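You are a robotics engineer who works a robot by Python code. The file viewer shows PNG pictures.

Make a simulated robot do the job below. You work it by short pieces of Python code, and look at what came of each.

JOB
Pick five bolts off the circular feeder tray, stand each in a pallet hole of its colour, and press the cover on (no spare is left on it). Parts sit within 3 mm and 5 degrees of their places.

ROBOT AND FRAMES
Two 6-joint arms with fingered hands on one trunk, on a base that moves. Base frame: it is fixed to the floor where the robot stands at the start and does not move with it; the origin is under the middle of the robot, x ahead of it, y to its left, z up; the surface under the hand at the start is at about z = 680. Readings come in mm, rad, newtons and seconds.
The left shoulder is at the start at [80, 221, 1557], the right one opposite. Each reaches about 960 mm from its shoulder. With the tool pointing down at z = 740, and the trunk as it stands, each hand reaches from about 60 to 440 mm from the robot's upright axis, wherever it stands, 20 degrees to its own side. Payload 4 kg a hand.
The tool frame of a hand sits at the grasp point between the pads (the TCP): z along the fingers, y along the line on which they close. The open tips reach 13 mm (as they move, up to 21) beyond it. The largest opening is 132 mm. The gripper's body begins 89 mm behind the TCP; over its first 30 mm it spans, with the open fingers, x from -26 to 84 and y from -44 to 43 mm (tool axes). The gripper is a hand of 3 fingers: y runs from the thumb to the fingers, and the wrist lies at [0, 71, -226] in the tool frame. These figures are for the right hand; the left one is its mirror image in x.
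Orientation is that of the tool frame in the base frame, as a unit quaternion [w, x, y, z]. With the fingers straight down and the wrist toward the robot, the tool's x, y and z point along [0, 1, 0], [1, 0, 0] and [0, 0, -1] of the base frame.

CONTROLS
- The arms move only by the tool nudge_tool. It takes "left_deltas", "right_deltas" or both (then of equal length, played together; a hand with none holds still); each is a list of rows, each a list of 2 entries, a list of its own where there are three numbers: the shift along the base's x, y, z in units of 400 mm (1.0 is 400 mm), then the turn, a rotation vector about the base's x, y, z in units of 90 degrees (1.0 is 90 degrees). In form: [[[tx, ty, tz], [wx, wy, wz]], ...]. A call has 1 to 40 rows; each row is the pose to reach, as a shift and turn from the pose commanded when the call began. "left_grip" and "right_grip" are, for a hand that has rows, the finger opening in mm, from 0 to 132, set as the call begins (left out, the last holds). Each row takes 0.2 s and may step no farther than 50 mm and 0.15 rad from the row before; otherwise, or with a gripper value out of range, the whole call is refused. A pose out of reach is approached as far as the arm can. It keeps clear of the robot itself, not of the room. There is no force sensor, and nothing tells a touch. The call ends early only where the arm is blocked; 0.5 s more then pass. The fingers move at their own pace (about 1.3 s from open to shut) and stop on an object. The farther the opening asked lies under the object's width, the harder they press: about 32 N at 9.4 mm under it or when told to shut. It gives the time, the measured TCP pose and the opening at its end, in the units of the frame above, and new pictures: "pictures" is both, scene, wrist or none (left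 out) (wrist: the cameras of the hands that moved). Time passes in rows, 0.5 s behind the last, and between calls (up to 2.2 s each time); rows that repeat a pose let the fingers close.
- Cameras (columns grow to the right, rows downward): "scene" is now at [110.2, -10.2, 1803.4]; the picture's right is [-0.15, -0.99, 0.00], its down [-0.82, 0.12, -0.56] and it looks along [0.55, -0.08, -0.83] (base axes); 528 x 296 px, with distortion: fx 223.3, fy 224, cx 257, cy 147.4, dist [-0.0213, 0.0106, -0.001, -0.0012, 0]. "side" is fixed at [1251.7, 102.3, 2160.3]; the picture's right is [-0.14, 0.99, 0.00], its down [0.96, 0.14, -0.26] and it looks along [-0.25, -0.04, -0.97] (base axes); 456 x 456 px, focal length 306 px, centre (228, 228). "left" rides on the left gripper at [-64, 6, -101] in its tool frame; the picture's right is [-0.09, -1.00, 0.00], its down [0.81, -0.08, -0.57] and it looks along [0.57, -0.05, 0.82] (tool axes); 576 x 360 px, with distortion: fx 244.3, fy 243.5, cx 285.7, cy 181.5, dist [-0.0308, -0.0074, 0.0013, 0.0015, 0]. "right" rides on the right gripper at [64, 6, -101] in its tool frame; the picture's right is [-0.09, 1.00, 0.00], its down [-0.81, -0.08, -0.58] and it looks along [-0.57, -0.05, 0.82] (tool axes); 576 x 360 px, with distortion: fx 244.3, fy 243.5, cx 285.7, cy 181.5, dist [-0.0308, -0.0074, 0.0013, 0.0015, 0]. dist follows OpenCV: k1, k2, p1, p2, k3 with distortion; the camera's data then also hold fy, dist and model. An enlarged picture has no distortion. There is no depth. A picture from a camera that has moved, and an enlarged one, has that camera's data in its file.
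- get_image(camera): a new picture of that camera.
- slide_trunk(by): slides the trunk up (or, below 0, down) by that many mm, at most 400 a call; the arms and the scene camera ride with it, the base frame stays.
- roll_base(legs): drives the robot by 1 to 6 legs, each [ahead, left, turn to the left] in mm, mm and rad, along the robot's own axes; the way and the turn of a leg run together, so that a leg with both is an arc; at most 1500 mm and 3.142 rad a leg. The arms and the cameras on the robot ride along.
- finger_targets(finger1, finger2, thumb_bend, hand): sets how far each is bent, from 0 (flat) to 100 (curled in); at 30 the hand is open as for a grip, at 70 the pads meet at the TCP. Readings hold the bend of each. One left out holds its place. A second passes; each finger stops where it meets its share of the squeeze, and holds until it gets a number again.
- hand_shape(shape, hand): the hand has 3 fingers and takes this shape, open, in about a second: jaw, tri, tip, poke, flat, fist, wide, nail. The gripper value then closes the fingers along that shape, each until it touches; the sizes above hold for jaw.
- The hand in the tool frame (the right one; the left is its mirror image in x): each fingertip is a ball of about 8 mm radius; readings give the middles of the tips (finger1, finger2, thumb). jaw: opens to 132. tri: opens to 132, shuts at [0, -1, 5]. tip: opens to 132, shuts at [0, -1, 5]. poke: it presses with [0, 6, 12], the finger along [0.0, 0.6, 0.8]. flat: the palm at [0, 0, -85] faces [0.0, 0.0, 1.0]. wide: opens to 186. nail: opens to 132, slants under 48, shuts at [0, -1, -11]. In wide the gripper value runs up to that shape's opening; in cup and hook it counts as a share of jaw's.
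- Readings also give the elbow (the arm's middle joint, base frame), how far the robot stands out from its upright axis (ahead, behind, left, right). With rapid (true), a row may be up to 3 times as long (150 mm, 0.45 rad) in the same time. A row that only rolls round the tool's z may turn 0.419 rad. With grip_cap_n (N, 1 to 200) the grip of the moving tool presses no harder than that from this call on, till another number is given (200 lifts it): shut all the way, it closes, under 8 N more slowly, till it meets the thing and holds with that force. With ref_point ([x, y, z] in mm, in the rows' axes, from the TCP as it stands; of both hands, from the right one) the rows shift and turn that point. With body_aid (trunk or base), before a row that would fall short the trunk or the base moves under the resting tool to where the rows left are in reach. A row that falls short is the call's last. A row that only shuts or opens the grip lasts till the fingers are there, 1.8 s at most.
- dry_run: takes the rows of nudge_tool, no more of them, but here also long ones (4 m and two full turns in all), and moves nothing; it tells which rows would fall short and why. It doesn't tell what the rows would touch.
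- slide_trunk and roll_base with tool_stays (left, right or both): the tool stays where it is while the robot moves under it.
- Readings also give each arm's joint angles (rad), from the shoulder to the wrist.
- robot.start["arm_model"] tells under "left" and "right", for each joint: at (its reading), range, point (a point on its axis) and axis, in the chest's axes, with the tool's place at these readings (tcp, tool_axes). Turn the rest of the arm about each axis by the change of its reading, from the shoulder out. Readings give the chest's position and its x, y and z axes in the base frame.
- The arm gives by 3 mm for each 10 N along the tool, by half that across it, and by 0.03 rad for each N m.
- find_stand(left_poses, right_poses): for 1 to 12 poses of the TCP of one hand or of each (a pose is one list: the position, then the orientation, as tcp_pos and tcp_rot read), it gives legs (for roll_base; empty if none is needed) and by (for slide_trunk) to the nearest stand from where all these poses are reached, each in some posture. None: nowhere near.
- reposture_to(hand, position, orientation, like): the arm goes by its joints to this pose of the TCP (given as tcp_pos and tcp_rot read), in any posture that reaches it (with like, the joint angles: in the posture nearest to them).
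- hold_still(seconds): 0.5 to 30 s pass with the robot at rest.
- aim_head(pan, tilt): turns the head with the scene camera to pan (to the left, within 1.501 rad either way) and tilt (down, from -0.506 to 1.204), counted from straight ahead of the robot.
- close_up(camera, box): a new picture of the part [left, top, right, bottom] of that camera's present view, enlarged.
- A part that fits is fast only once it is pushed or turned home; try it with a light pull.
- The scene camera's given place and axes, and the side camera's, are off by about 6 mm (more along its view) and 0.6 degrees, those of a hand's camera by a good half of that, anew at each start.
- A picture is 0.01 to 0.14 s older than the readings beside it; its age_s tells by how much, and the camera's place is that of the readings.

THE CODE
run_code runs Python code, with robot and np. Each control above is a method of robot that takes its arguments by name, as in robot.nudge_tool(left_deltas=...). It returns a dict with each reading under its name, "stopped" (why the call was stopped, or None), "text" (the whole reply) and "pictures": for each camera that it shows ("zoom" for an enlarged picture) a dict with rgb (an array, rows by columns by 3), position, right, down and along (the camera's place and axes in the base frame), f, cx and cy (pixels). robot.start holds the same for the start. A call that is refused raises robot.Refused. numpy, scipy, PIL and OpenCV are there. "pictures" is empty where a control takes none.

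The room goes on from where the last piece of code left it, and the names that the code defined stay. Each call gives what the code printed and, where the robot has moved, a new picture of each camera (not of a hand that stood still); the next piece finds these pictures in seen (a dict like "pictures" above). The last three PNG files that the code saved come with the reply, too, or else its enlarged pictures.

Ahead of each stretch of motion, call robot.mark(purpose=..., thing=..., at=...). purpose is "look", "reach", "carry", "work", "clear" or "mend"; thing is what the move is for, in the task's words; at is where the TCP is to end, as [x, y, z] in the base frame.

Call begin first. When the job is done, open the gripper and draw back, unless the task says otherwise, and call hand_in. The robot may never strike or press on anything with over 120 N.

Request:
begin()

```text
The code runs in /workdir/runs/start0.
time_s: 0.0
left_tcp_pos: [600.5, 221.0, 940.1]
left_tcp_rot: [0.0, 0.707, 0.707, 0.0]
left_grip_width: 131.7
left_shape: jaw
left_bend: [30.0, 30.0, 30.0]
left_fingertips: [[-12.0, 73.6, 4.8], [12.3, 74.4, 4.6], [0.1, -74.7, 4.0]]
left_joint angles: [0.0, 0.677, 0.0, 0.651, 0.0, -2.023, 0.0]
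left_elbow: [346.5, 220.7, 1285.0]
right_tcp_pos: [584.2, -91.5, 942.4]
right_tcp_rot: [-0.001, 0.707, 0.707, -0.001]
right_grip_width: 131.7
right_shape: jaw
right_bend: [30.0, 30.0, 30.0]
right_fingertips: [[12.1, 74.1, 4.7], [-11.8, 74.2, 4.5], [-0.3, -75.0, 4.1]]
right_joint angles: [-0.222, 0.663, 0.0, 0.681, 0.157, -2.023, 0.239]
right_elbow: [334.4, -165.6, 1284.8]
trunk travel left (down, up): [-809.0, 31.0]
robot x, y, heading: [1.2, -0.6, -0.001]
stands out: [726.0, 290.0, 293.0, 306.0]
chest position: [6.4, 1.0, 1556.7]
chest axes: [[1.0, 0.0, -0.0035], [0.0, 1.0, -0.0004], [0.0035, 0.0004, 1.0]]
head pan, tilt: [-0.147, 0.972]
at 0 s; pictures: scene, right, left, side
```

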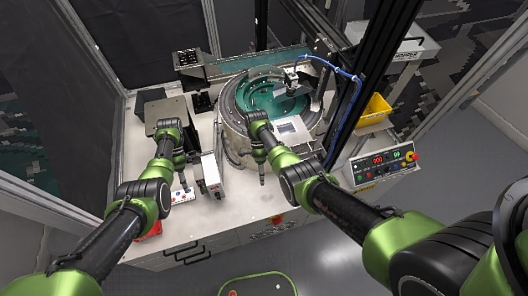

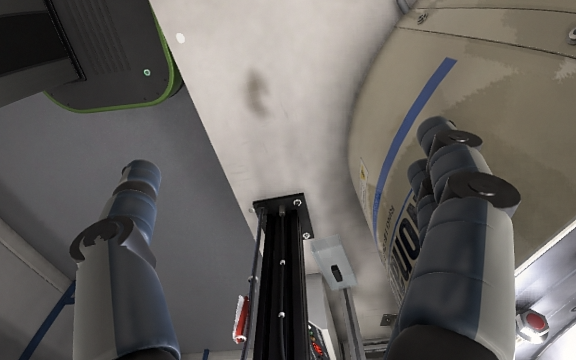

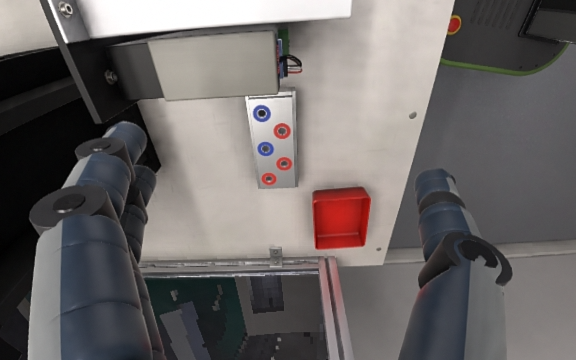

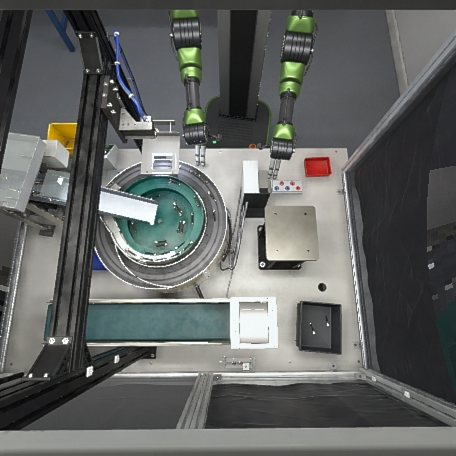

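```python
import numpy as np, cv2
from PIL import Image
print(robot.start.keys())
print(robot.start['arm_model'])
for k,v in robot.start['pictures'].items():
    print(k,{a:(b if a!='rgb' else b.shape) for a,b in v.items()})
r=robot.close_up(camera='side',box=[90,130,250,290])
Image.fromarray(r['pictures']['zoom']['rgb']).save('a.png')
print({a:(b if a!='rgb' else b.shape) for a,b in r['pictures']['zoom'].items()})
r=robot.close_up(camera='side',box=[230,130,370,270])
Image.fromarray(r['pictures']['zoom']['rgb']).save('b.png')
r=robot.close_up(camera='scene',box=[200,50,350,180])
Image.fromarray(r['pictures']['zoom']['rgb']).save('c.png')
```

```text
dict_keys(['stopped', 'text', 'time_s', 'left_tcp_pos', 'left_tcp_rot', 'left_grip_width', 'left_shape', 'left_bend', 'left_fingertips', 'left_joint angles', 'left_elbow', 'right_tcp_pos', 'right_tcp_rot', 'right_grip_width', 'right_shape', 'right_bend', 'right_fingertips', 'right_joint angles', 'right_elbow', 'trunk travel left (down, up)', 'robot x, y, heading', 'stands out', 'chest position', 'chest axes', 'head pan, tilt', 'pictures', 'arm_model'])
{'left': {'at': [0.0, 0.67719, 0.0, 0.65083, -0.00017, -2.02336, -0.00017], 'range': [[-1.8675, 1.8675], [-1.15192, 2.16421], [0.0, 0.0], [0.03491, 2.56563], [-2.86234, 2.86234], [-2.00713, 2.00713], [-3.00197, 3.00197]], 'point': [[74.1, 220.2, 104.1], [74.5, 220.3, 0.5], [145.3, 220.3, -86.9], [340.0, 220.4, -267.0], [437.3, 220.4, -329.8], [663.3, 220.4, -384.9], [618.6, 220.4, -438.8]], 'axis': [[-0.0035, -0.0004, 1.0], [0.0, -1.0, -0.0004], [0.0, 0.0, 0.0], [0.0, -1.0, -0.0004], [-0.9715, 0.0, 0.2369], [-0.0001, -1.0, -0.0006], [0.6379, -0.0005, 0.7702]], 'slides': [False, False, False, False, False, False, False], 'tcp': [594.0, 220.5, -611.0], 'tool_axes': [[0.0003, 1.0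, 0.0004], [1.0, -0.0003, 0.0064], [0.0064, 0.0004, -1.0]]}, 'right': {'at': [-0.22131, 0.66253, 0.0, 0.68103, 0.15691, -2.02231, 0.23998], 'range': [[-1.8675, 1.8675], [-1.15192, 2.16421], [0.0, 0.0], [0.03491, 2.56563], [-2.86234, 2.86234], [-2.00713, 2.00713], [-3.00197, 3.00197]], 'point': [[74.1, -221.4, 103.9], [74.5, -221.4, 0.3], [142.3, -206.2, -88.1], [329.7, -164.1, -271.0], [425.6, -142.5, -332.3], [646.9, -92.8, -383.9], [602.2, -92.8, -437.8]], 'axis': [[0.0035, 0.0004, -1.0], [0.2195, -0.9756, 0.0004], [0.0, 0.0, 0.0], [0.2195, -0.9756, 0.0004], [0.9513, 0.2139, -0.2218], [0.183, -0.9713, -0.1519], [-0.6382, 0.0001, -0.7699]], 'slides': [False, False, False, False, False, False, False], 'tcp': [577.5, -92.7, -609.9], 'tool_axes': [[-0.0001, 1.0, 0.0003], [1.0, 0.0001, 0.0059], [0.0059, 0.0003, -1.0]]}}
scene {'position': array([ 110.2,  -10.2, 1803.4]), 'right': array([-1.459e-01, -9.893e-01,  9.000e-04]), 'down': array([-0.8194,  0.1204, -0.5605]), 'along': array([ 0.5544, -0.0825, -0.8281]), 'f': 223.3, 'cx': 257.0, 'cy': 147.4, 'fy': 224.0, 'dist': array([-0.0213,  0.0106, -0.001 , -0.0012,  0.    ]), 'model': 'radial', 'age_s': 0.052, 'rgb': (296, 528, 3)}
right {'position': array([ 589.4,  -27.5, 1044.3]), 'right': array([ 0.9958, -0.0919, -0.0013]), 'down': array([-0.0744, -0.8145,  0.5754]), 'along': array([-0.054 , -0.5729, -0.8179]), 'f': 244.3, 'cx': 285.7, 'cy': 181.5, 'fy': 243.5, 'dist': array([-0.0308, -0.0074,  0.0013,  0.0015,  0.    ]), 'model': 'radial', 'age_s': 0.051, 'rgb': (360, 576, 3)}
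left {'position': array([ 607.2,  157.2, 1043.1]), 'right': array([-9.958e-01, -9.160e-02,  1.000e-04]), 'down': array([-0.075 ,  0.8157,  0.5735]), 'along': array([-0.0527,  0.5711, -0.8192]), 'f': 244.3, 'cx': 285.7, 'cy': 181.5, 'fy': 243.5, 'dist': array([-0.0308, -0.0074,  0.0013,  0.0015,  0.    ]), 'model': 'radial', 'age_s': 0.027, 'rgb': (360, 576, 3)}
side {'position': array([1251.7,  102.3, 2160.3]), 'right': array([-0.1422,  0.9898,  0.    ]), 'down': array([ 0.9569,  0.1375, -0.2559]), 'along': array([-0.2533, -0.0364, -0.9667]), 'f': 306.4, 'cx': 228.0, 'cy': 228.0, 'age_s': 0.043, 'rgb': (456, 456, 3)}
{'position': array([1251.7,  102.3, 2160.3]), 'right': array([-0.1422,  0.9898,  0.    ]), 'down': array([ 0.9569,  0.1375, -0.2559]), 'along': array([-0.2533, -0.0364, -0.9667]), 'f': 873.4, 'cx': 393.3, 'cy': 279.3, 'age_s': 0.043, 'rgb': (456, 456, 3)}
at 0 s; pictures: a.png, b.png, c.png
```

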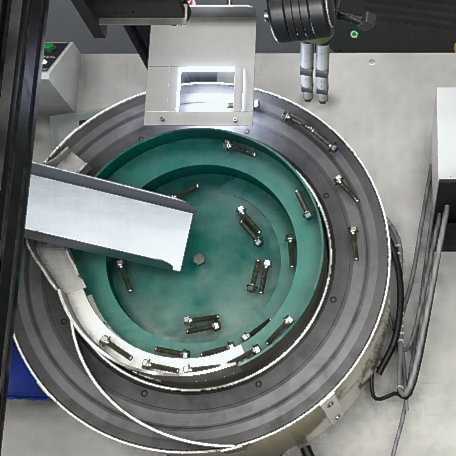

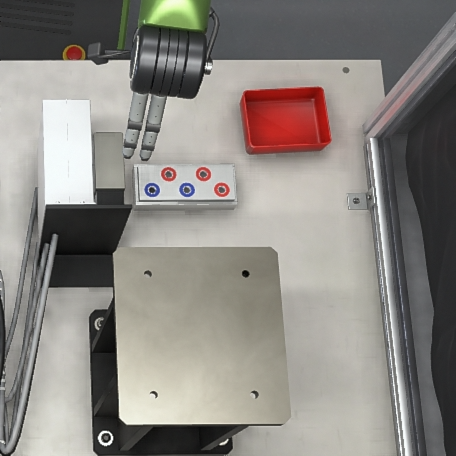

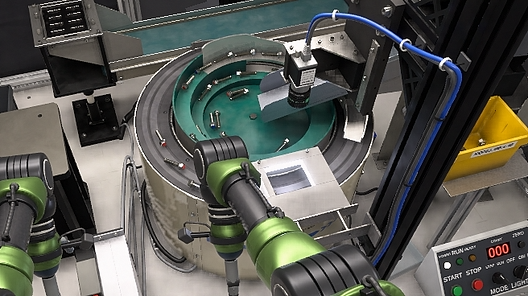

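```python
def zoom(cam,box,name,scale=2):
    r=robot.close_up(camera=cam,box=box)
    p=r['pictures']['zoom']
    im=Image.fromarray(p['rgb'])
    im=im.resize((im.width*scale,im.height*scale),Image.LANCZOS)
    im.save(name)
    return p
z1=zoom('side',[160,150,236,226],'a.png')
z2=zoom('side',[255,150,331,226],'b.png')
z3=zoom('side',[0,0,456,456],'c.png')
```

```text
at 0 s; pictures: a.png, b.png, c.png
```

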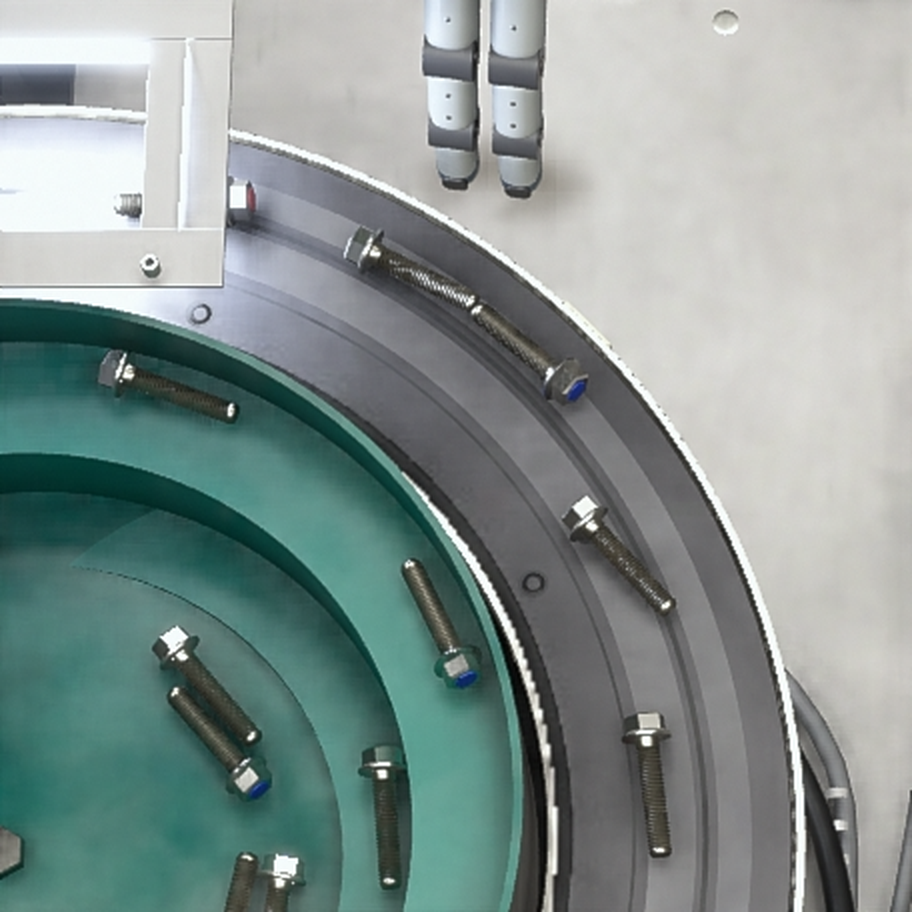

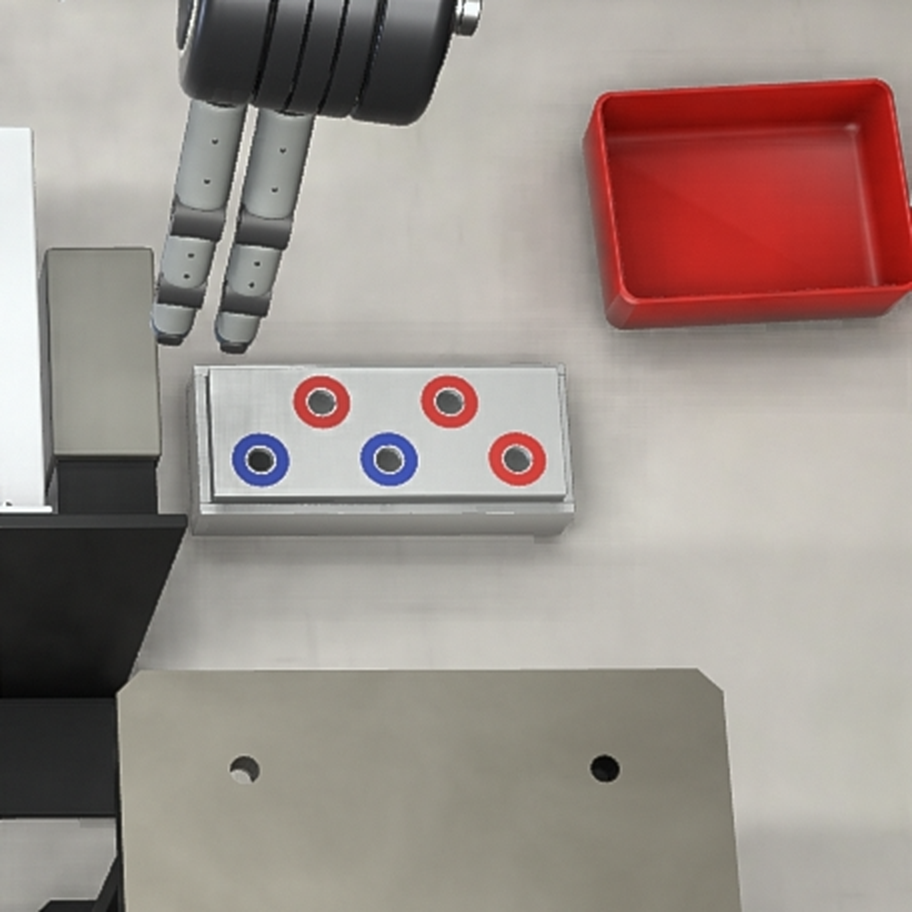

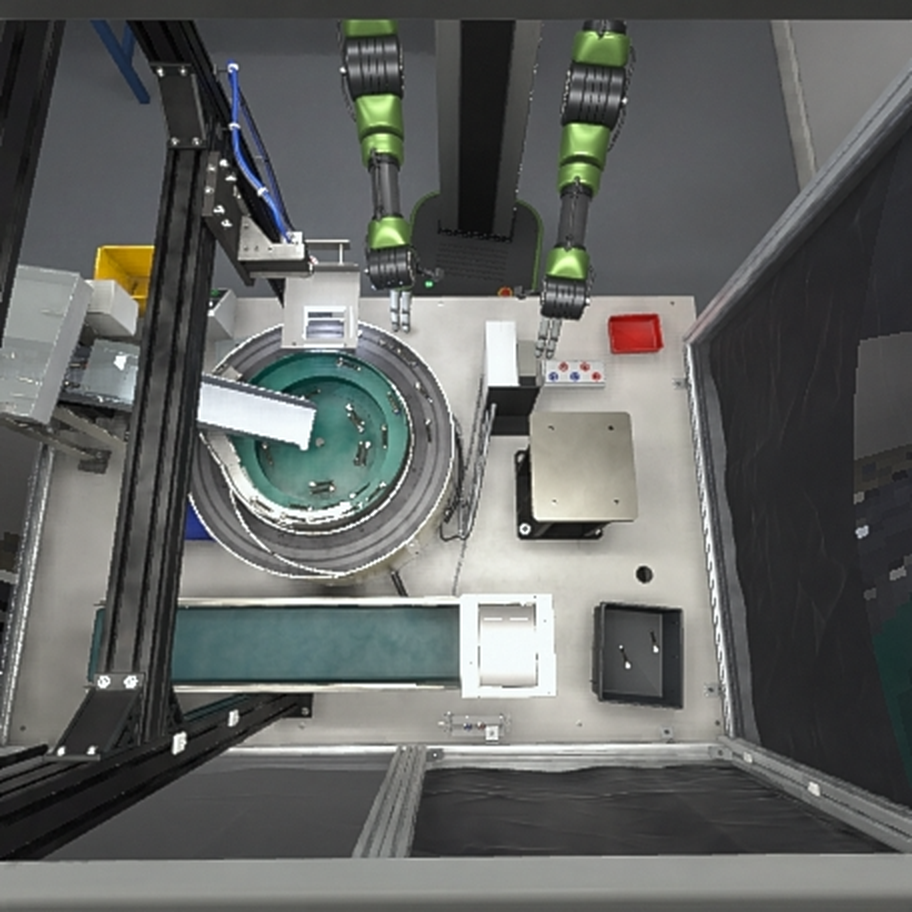

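```python
z1=zoom('side',[205,330,281,406],'a.png')
z2=zoom('side',[280,280,356,356],'b.png')
z3=zoom('side',[90,140,170,220],'c.png')
```

```text
at 0 s; pictures: a.png, b.png, c.png
```

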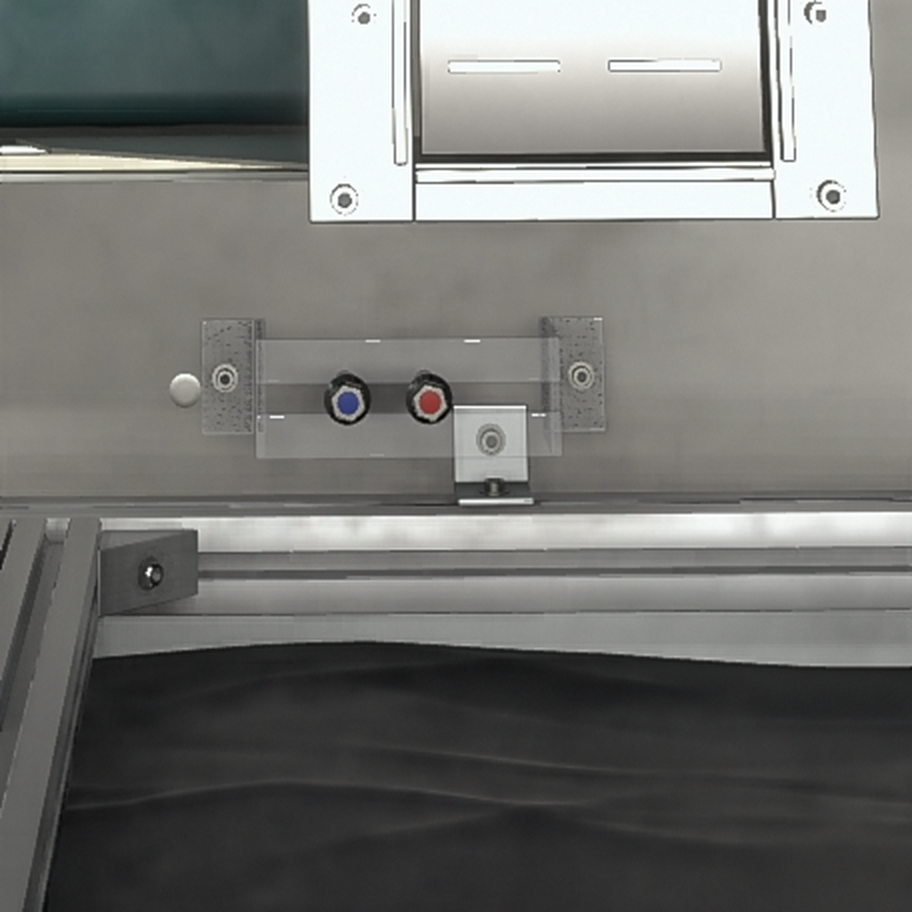

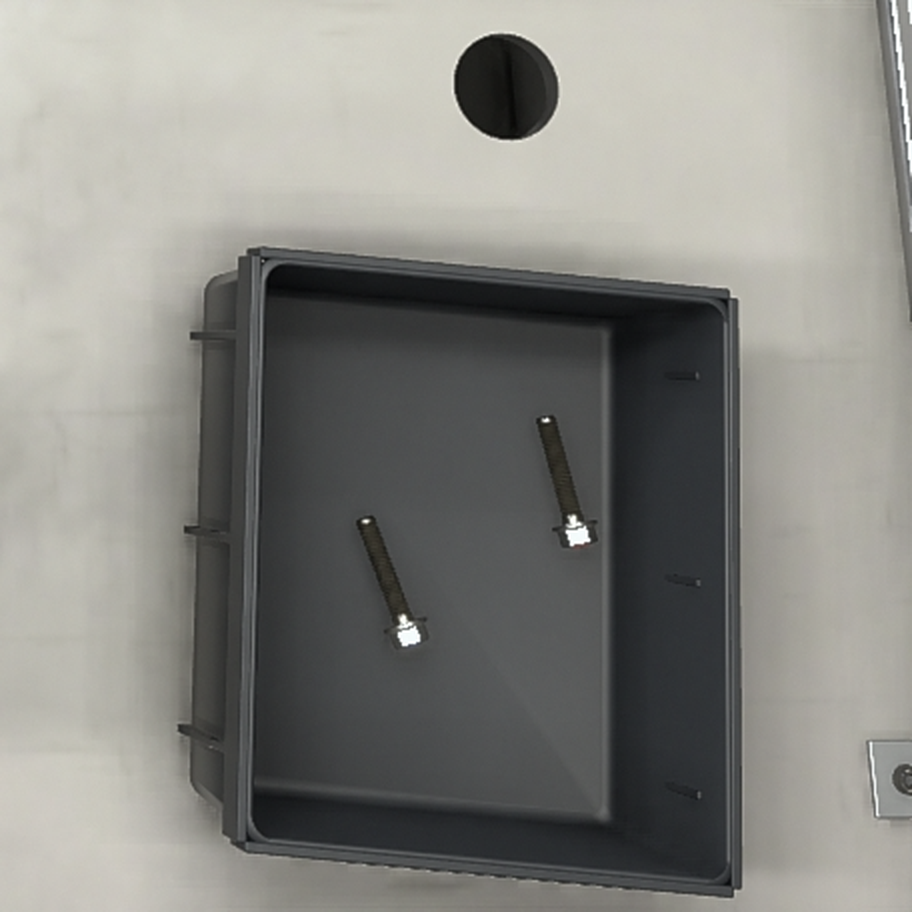

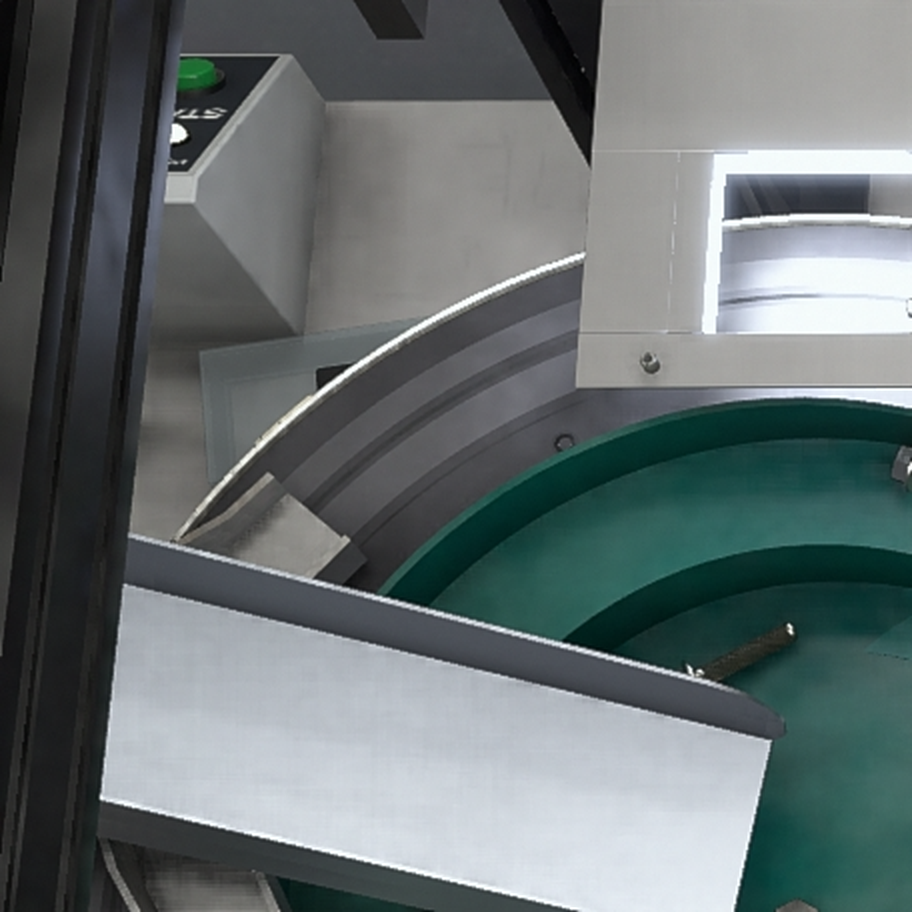

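```python
z1=zoom('left',[190,70,400,260],'a.png')
z2=zoom('right',[240,170,440,360],'b.png')
z3=zoom('scene',[120,130,260,250],'c.png')
```

```text
at 0 s; pictures: a.png, b.png, c.png
```

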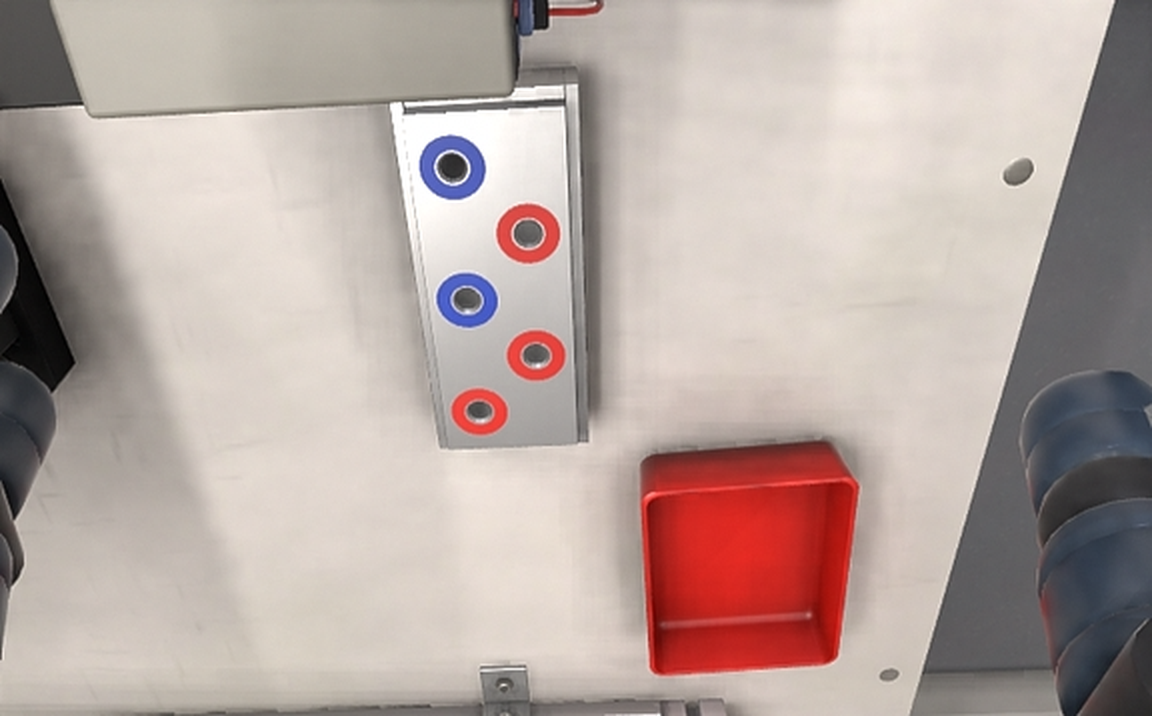

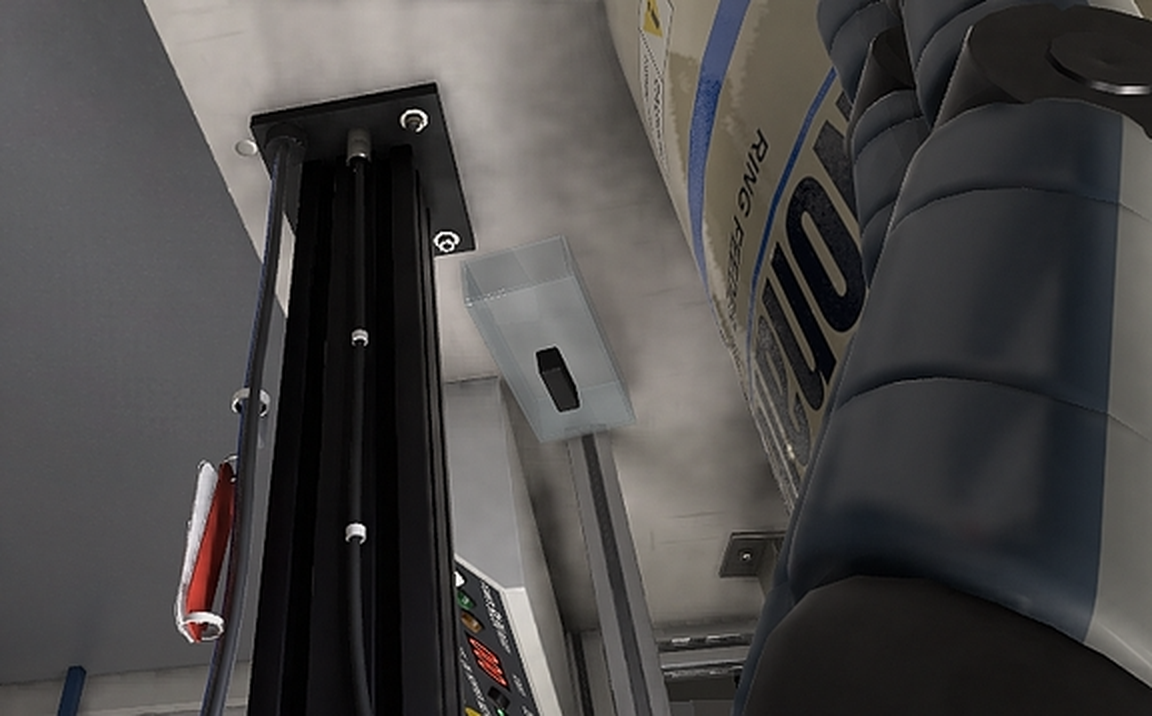

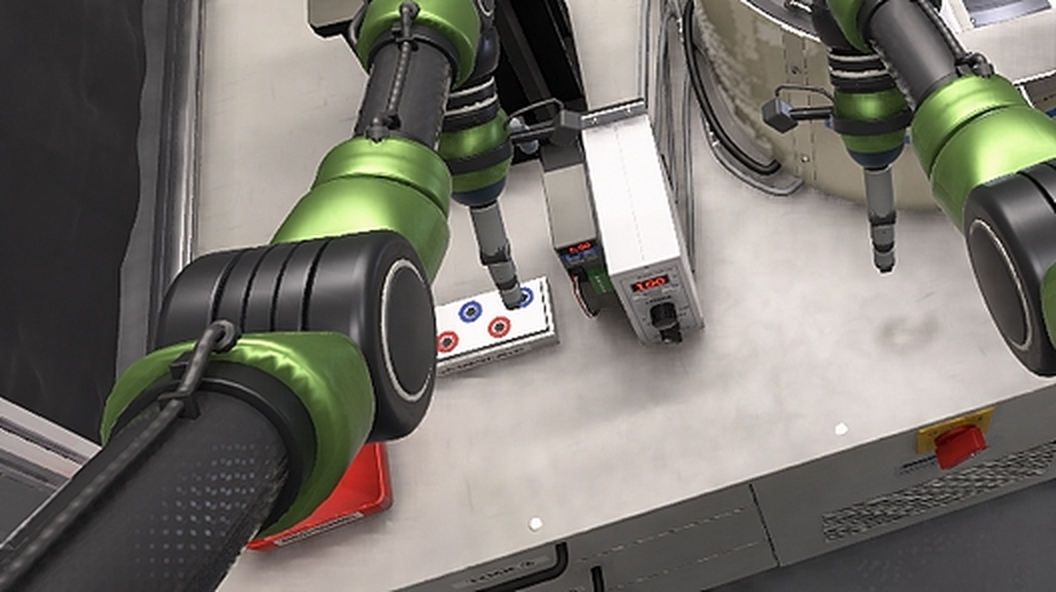

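```python
def ray(p,u,v):
    f=p['f']; fy=p.get('fy',f)
    if p.get('dist') is not None:
        K=np.array([[f,0,p['cx']],[0,fy,p['cy']],[0,0,1]])
        x,y=cv2.undistortPoints(np.array([[[u,v]]],float),K,np.array(p['dist']))[0,0]
    else:
        x,y=(u-p['cx'])/f,(v-p['cy'])/fy
    d=np.array(p['right'])*x+np.array(p['down'])*y+np.array(p['along'])
    return np.array(p['position'],float),d/np.linalg.norm(d)
def onz(p,u,v,z):
    o,d=ray(p,u,v); return o+d*(z-o[2])/d[2]
def tri(*rays):
    A=np.zeros((3,3));b=np.zeros(3)
    for o,d in rays:
        M=np.eye(3)-np.outer(d,d);A+=M;b+=M@o
    x=np.linalg.solve(A,b)
    return x,[round(float(np.linalg.norm((np.eye(3)-np.outer(d,d))@(x-o))),2) for o,d in rays]
def proj(p,X):
    d=np.array(X,float)-np.array(p['position'])
    x=d@np.array(p['right'])/(d@np.array(p['along']));y=d@np.array(p['down'])/(d@np.array(p['along']))
    if p.get('dist') is not None:
        k1,k2,p1,p2,k3=p['dist'];r2=x*x+y*y;s=1+k1*r2+k2*r2*r2
        x,y=x*s+2*p1*x*y+p2*(r2+2*x*x),y*s+p1*(r2+2*y*y)+2*p2*x*y
    return np.array([p['cx']+p['f']*x,p['cy']+p.get('fy',p['f'])*y])
np.set_printoptions(precision=1,suppress=True)
def R2(p,u,v,s=2): return ray(p,(u+.5)/s-.5,(v+.5)/s-.5)
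def Z2(p,u,v,z,s=2): return onz(p,(u+.5)/s-.5,(v+.5)/s-.5,z)
zl,zr,zs=z1,z2,z3
sp=zoom('side',[255,150,331,226],'a.png')
hs=[(260,459),(321,402),(388,459),(449,402),(517,459)]
hl=[(452,167),(528,233),(467,300),(536,355),(479,411)]
for a,b in zip(hs,hl): print(tri(R2(sp,*a),R2(zl,*b)))
print('cover',[Z2(zr,*q,680) for q in [(463,265),(565,236),(634,420)]])
print('post',[Z2(zr,*q,690) for q in [(251,116),(437,84),(474,247)]])
sc=zoom('scene',[215,75,300,160],'b.png')
sc2=zoom('scene',[270,40,400,200],'c.png')
```

```text
(array([631.7, 266.2, 721.7]), [6.14, 6.14])
(array([603.1, 288. , 725.1]), [6.01, 6.01])
(array([624.6, 318. , 725.1]), [5.91, 5.91])
(array([596.1, 339.8, 727.3]), [5.49, 5.49])
(array([617.3, 370.1, 726.2]), [5.19, 5.19])
cover [array([ 605.5, -451.8,  680. ]), array([ 666.3, -431.8,  680. ]), array([ 721.5, -626.8,  680. ])]
post [array([ 499.7, -315.9,  690. ]), array([ 596.5, -303.7,  690. ]), array([ 612. , -425.2,  690. ])]
at 0 s; pictures: a.png, b.png, c.png
```

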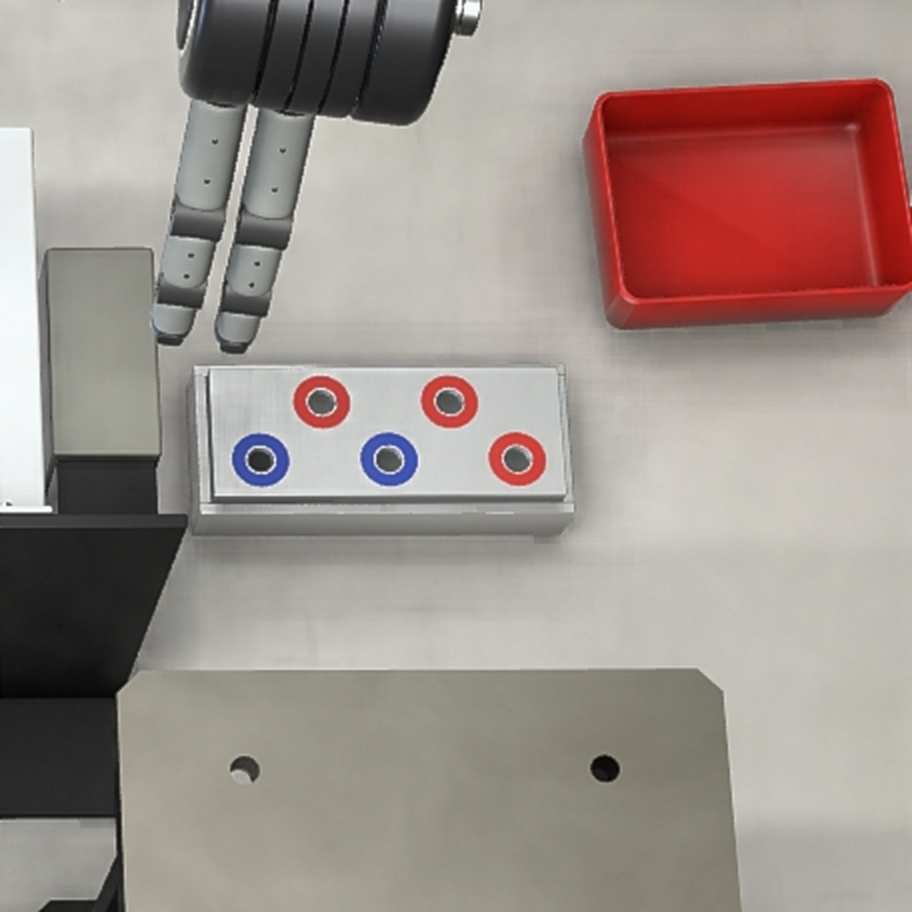

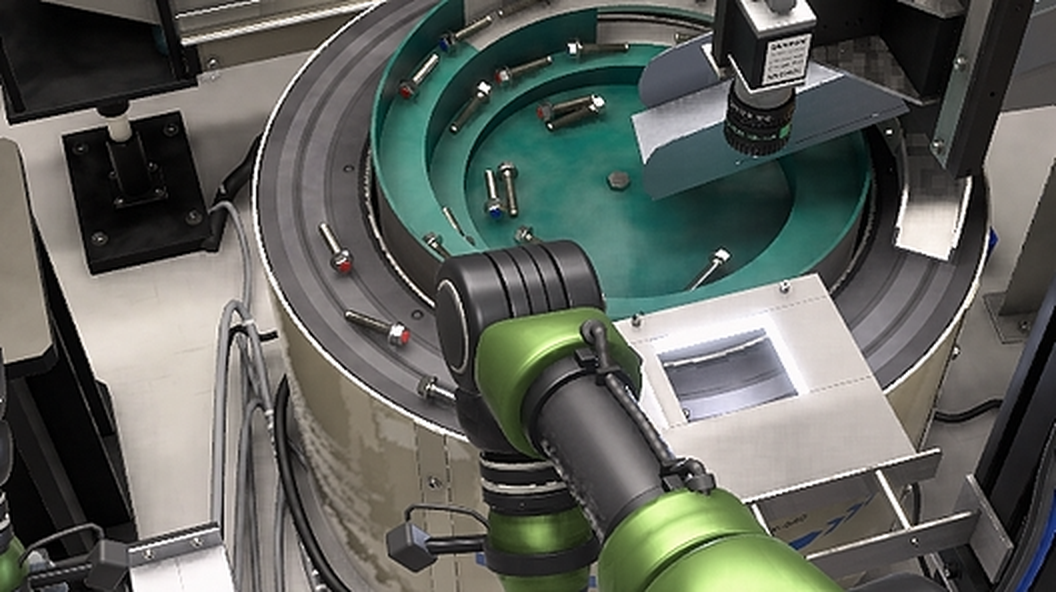

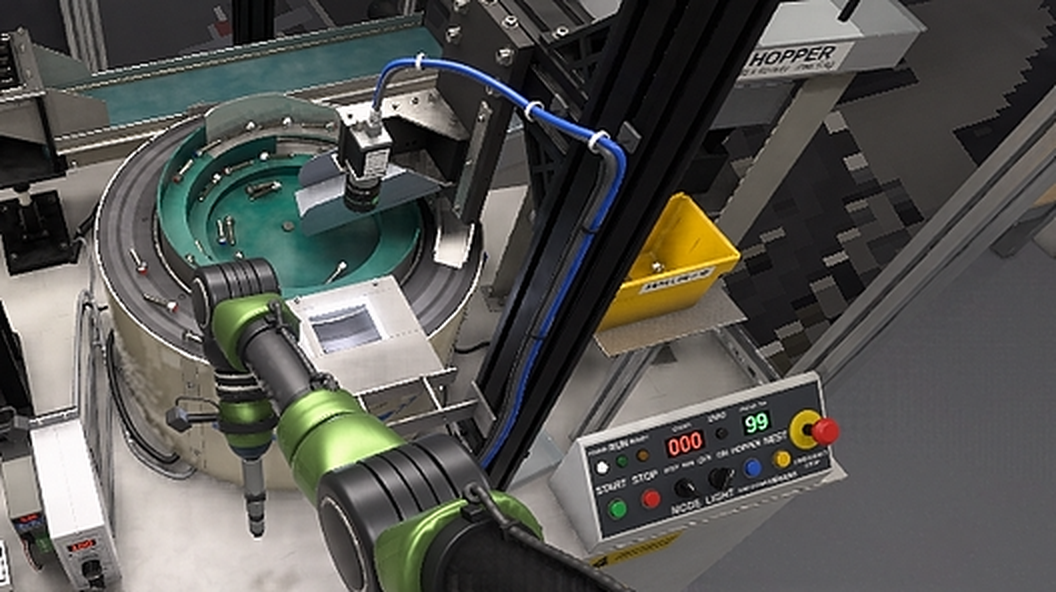

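```python
sd=zoom('side',[160,150,236,226],'a.png')
print('B4 tip',tri(R2(sd,659,852),R2(sc,324,226)))
print('B3 tip',tri(R2(sd,668,605),R2(sc,347,314)))
print('B4 flange',tri(R2(sd,646,735),R2(sc,341,258)))
print('B3 flange',tri(R2(sd,588,523),R2(sc,393,333)))
print('screw',tri(R2(sd,533,582),R2(sc,417,314)))
print('frame screw',tri(R2(sd,150,265),R2(sc,637,320)))
sd2=zoom('side',[100,100,220,220],'b.png')
sc3=zoom('scene',[260,100,350,170],'c.png')
```

```text
B4 tip (array([921.6,   9. , 984. ]), [7.03, 7.03])
B3 tip (array([835.2,  -0.9, 984.4]), [7.41, 7.41])
B4 flange (array([883.5,  -0.9, 989.3]), [7.19, 7.19])
B3 flange (array([811.1, -31.3, 987.5]), [8.09, 8.09])
screw (array([832.2, -48.6, 979.9]), [6.94, 6.94])
frame screw (array([ 759.5, -186.4, 1033.7]), [6.09, 6.09])
at 0 s; pictures: a.png, b.png, c.png
```

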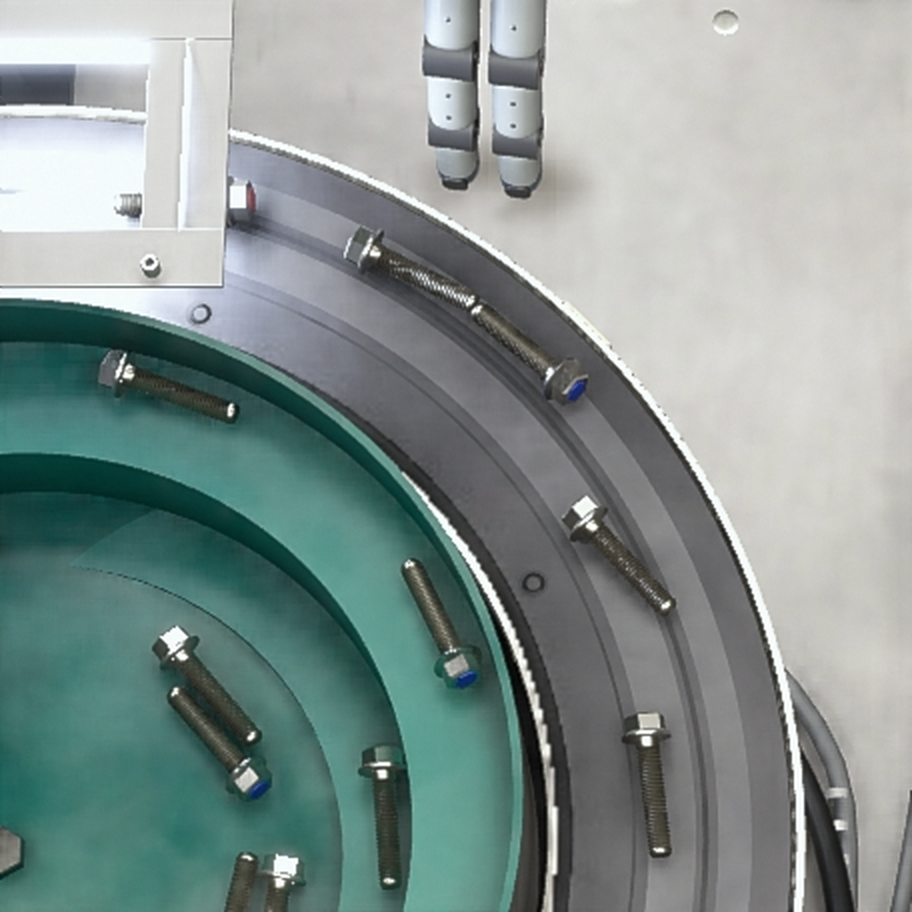

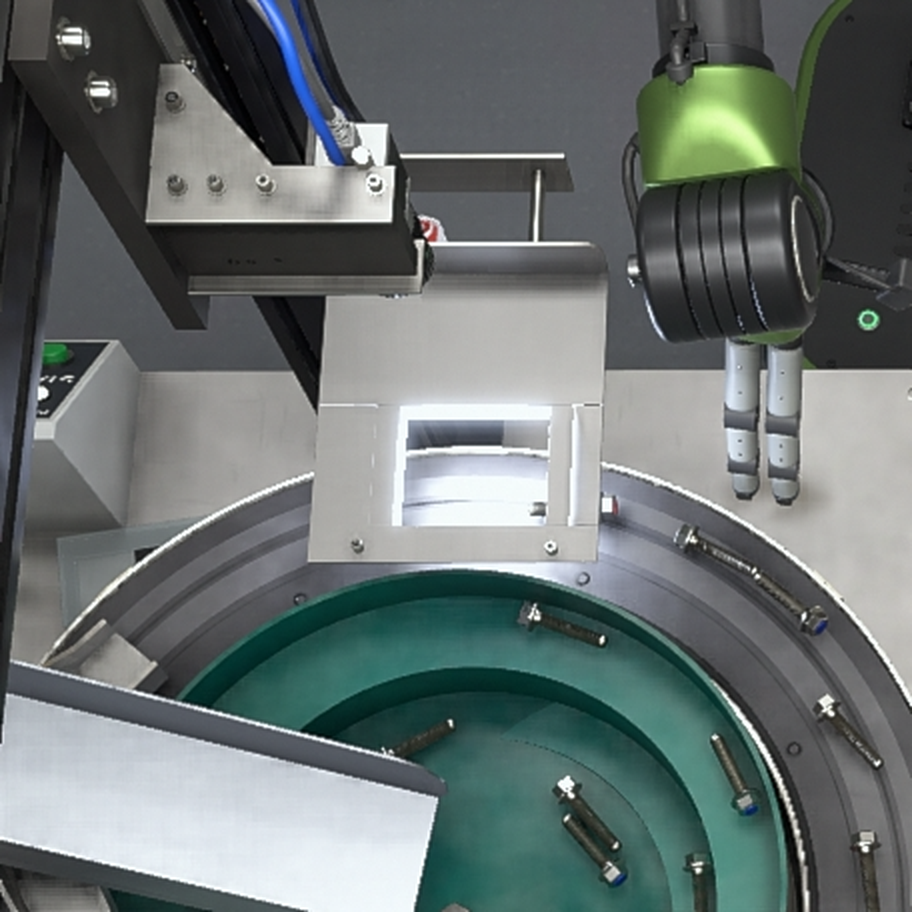

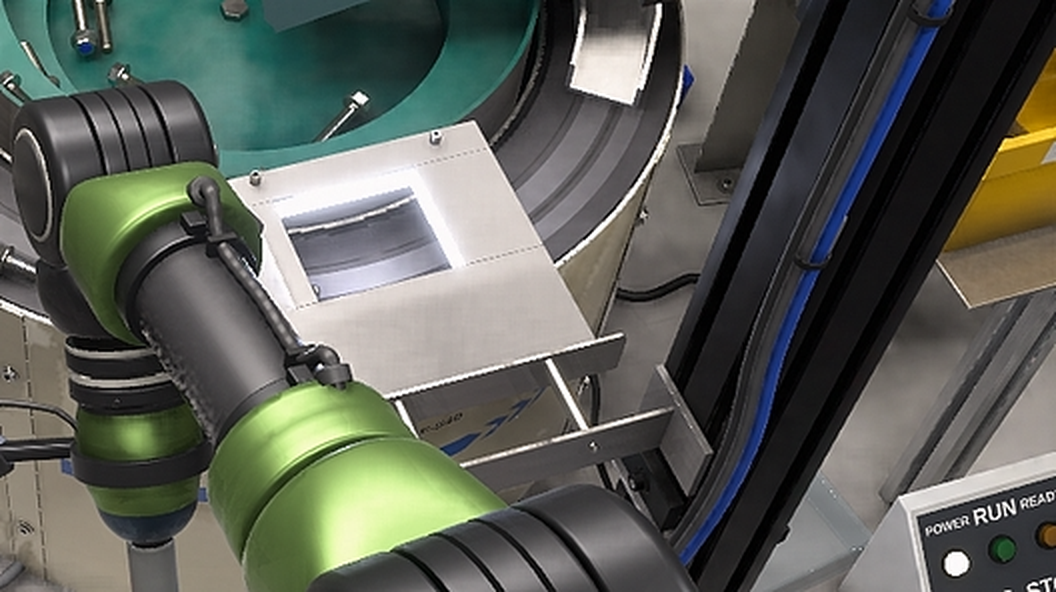

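```python
sA=zoom('scene',[265,40,345,115],'a.png')
sB=zoom('scene',[130,80,240,160],'b.png')
sC=zoom('side',[230,150,330,280],'c.png')
```

```text
at 0 s; pictures: a.png, b.png, c.png
```

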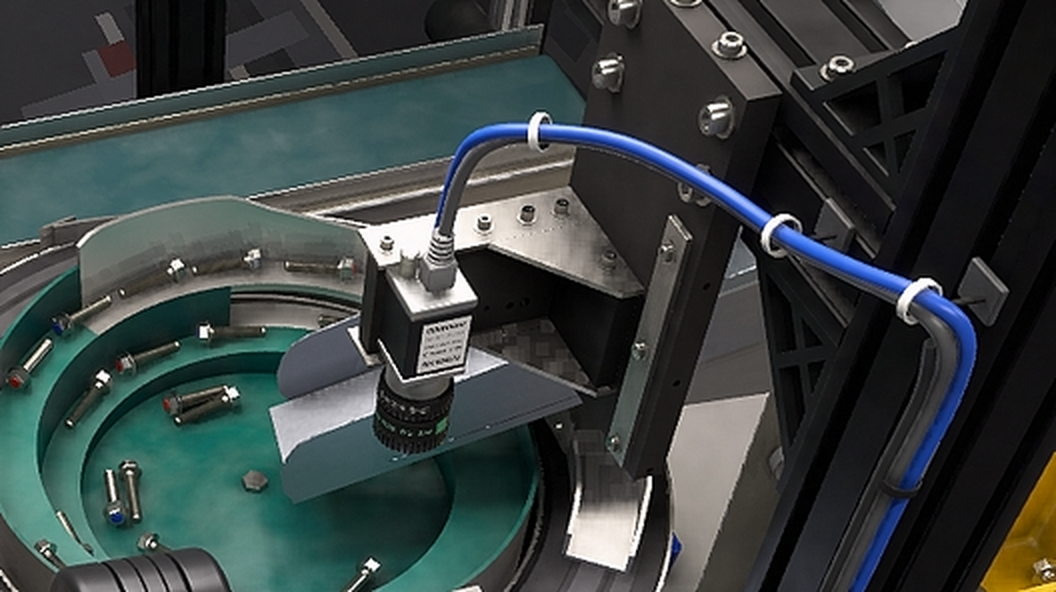

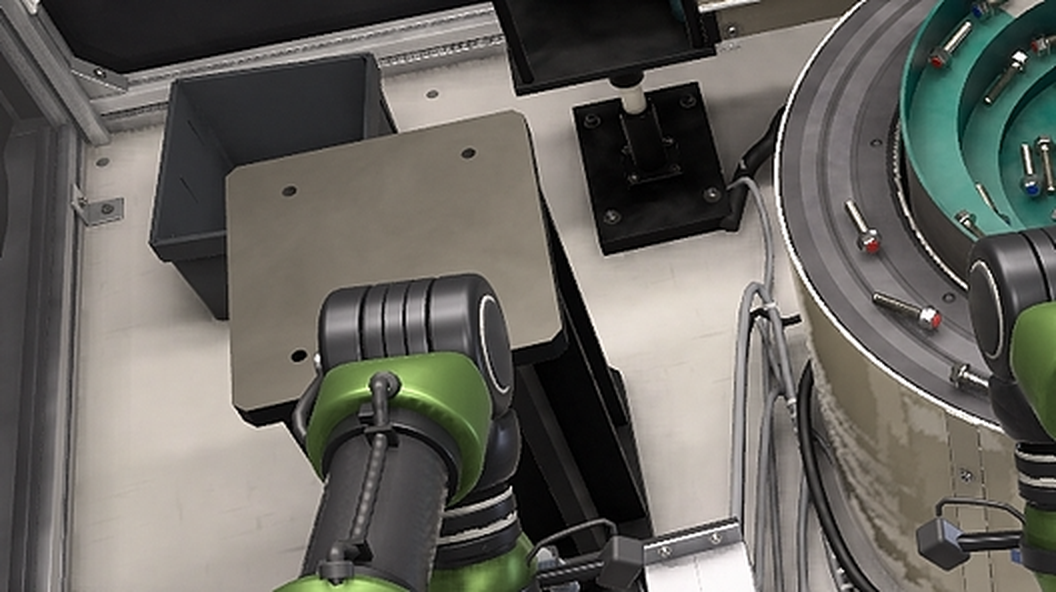

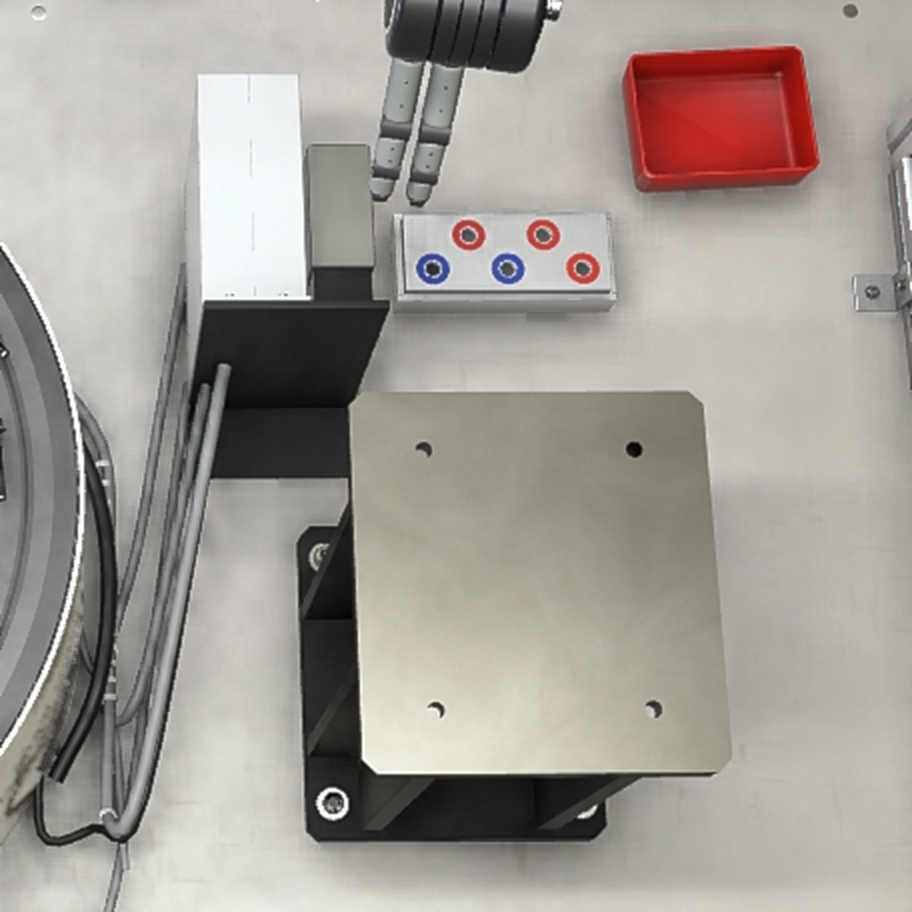

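```python
def T(name,*r):
    x,e=tri(*r);print(name,x,e);return x
T('brk screw1',R2(sd2,376,184),R2(sA,386,244))
T('brk screw2',R2(sd2,265,184),R2(sA,484,222))
T('brk screw4',R2(sd2,176,185),R2(sA,561,207))
T('cam top corner',R2(sd2,387,126),R2(sA,412,316))
T('plate bottom',R2(sd2,207,328),R2(sA,600,440))
print('lens', onz(sA,205,218,1200),onz(sA,205,218,1180))
T('ped hole',R2(sC,435,710),R2(sB,468,153))
T('ped hole',R2(sC,654,709),R2(sB,289,191))
T('ped hole',R2(sC,633,449),R2(sB,298,355))
T('white box',R2(sC,198,74),R2(zs,680,258))
T('white box',R2(sC,298,74),R2(zs,611,276))
T('white box back',R2(sC,203,301),R2(zs,646,100))
T('grey box',R2(sC,371,146),R2(zs,556,249))
T('grey box',R2(sC,373,266),R2(zl,87,116))
T('grey box',R2(sC,371,146),R2(zl,515,92))
T('table hole',R2(sC,850,10),R2(zl,889,674))
T('table hole',R2(sC,38,12),R2(zs,841,429))
T('bin',R2(sC,800,50),R2(zl,838,660))
T('bin',R2(sC,638,175),R2(zl,643,494))
T('frame corner',R2(sd2,308,562),R2(sc3,475,120))
T('frame screw',R2(sd2,357,546),R2(sc3,435,137))
T('frame screw',R2(sd2,551,547),R2(sc3,255,178))
T('rod',R2(sd2,539,172),R2(sc3,412,440))
P0=robot.start['pictures']
print('table edge',onz(P0['side'],345,149,680),onz(P0['side'],210,149,680))
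print('base', [onz(P0['scene'],u,v,200) for u,v in [(260,272),(222,285),(295,285)]])
```

```text
brk screw1 [ 735.5 -213.4 1318.5] [6.12, 6.12]
brk screw2 [ 742.8 -258.5 1319.6] [5.59, 5.59]
brk screw4 [ 748.4 -294.8 1319.4] [5.31, 5.31]
cam top corner [ 700.9 -218.6 1307.1] [6.4, 6.4]
plate bottom [ 737.5 -334.  1183.7] [0.07, 0.07]
lens [ 737.  -233.8 1200. ] [ 757.7 -241.2 1180. ]
ped hole [1007.1  267.8  984.4] [8.07, 8.07]
ped hole [988.6 388.  982.8] [7.6, 7.6]
ped hole [839.  365.  983.6] [8.18, 8.18]
white box [575.6  84.1 856.3] [7.33, 7.33]
white box [566.2 149.4 856.8] [6.65, 6.65]
white box back [744.1 107.2 878.4] [6.22, 6.22]
grey box [606.5 203.2 847.2] [5.92, 5.92]
grey box [694.8 213.3 857.6] [6.42, 6.42]
grey box [610.  201.8 857.1] [5.65, 5.65]
table hole [372.5 552.5 700.4] [1.14, 1.14]
table hole [448.5 -48.2 675.5] [6.39, 6.39]
bin [425.  509.4 729.4] [3.58, 3.58]
bin [545.  399.4 738.9] [4.89, 4.89]
frame corner [ 784.9 -312.8 1031.2] [5.3, 5.3]
frame screw [ 773.5 -287.6 1034.1] [5.87, 5.87]
frame screw [ 759.1 -186.1 1033.8] [6.62, 6.62]
rod [ 562.3 -222.4 1068.9] [8.14, 8.14]
table edge [340.7 605.4 680. ] [ 443.7 -111.3  680. ]
base [array([241. , -50.6, 200. ]), array([205.3, 191.5, 200. ]), array([ 139.1, -253.2,  200. ])]
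at 0 s; pictures: none, as the robot has not moved
```

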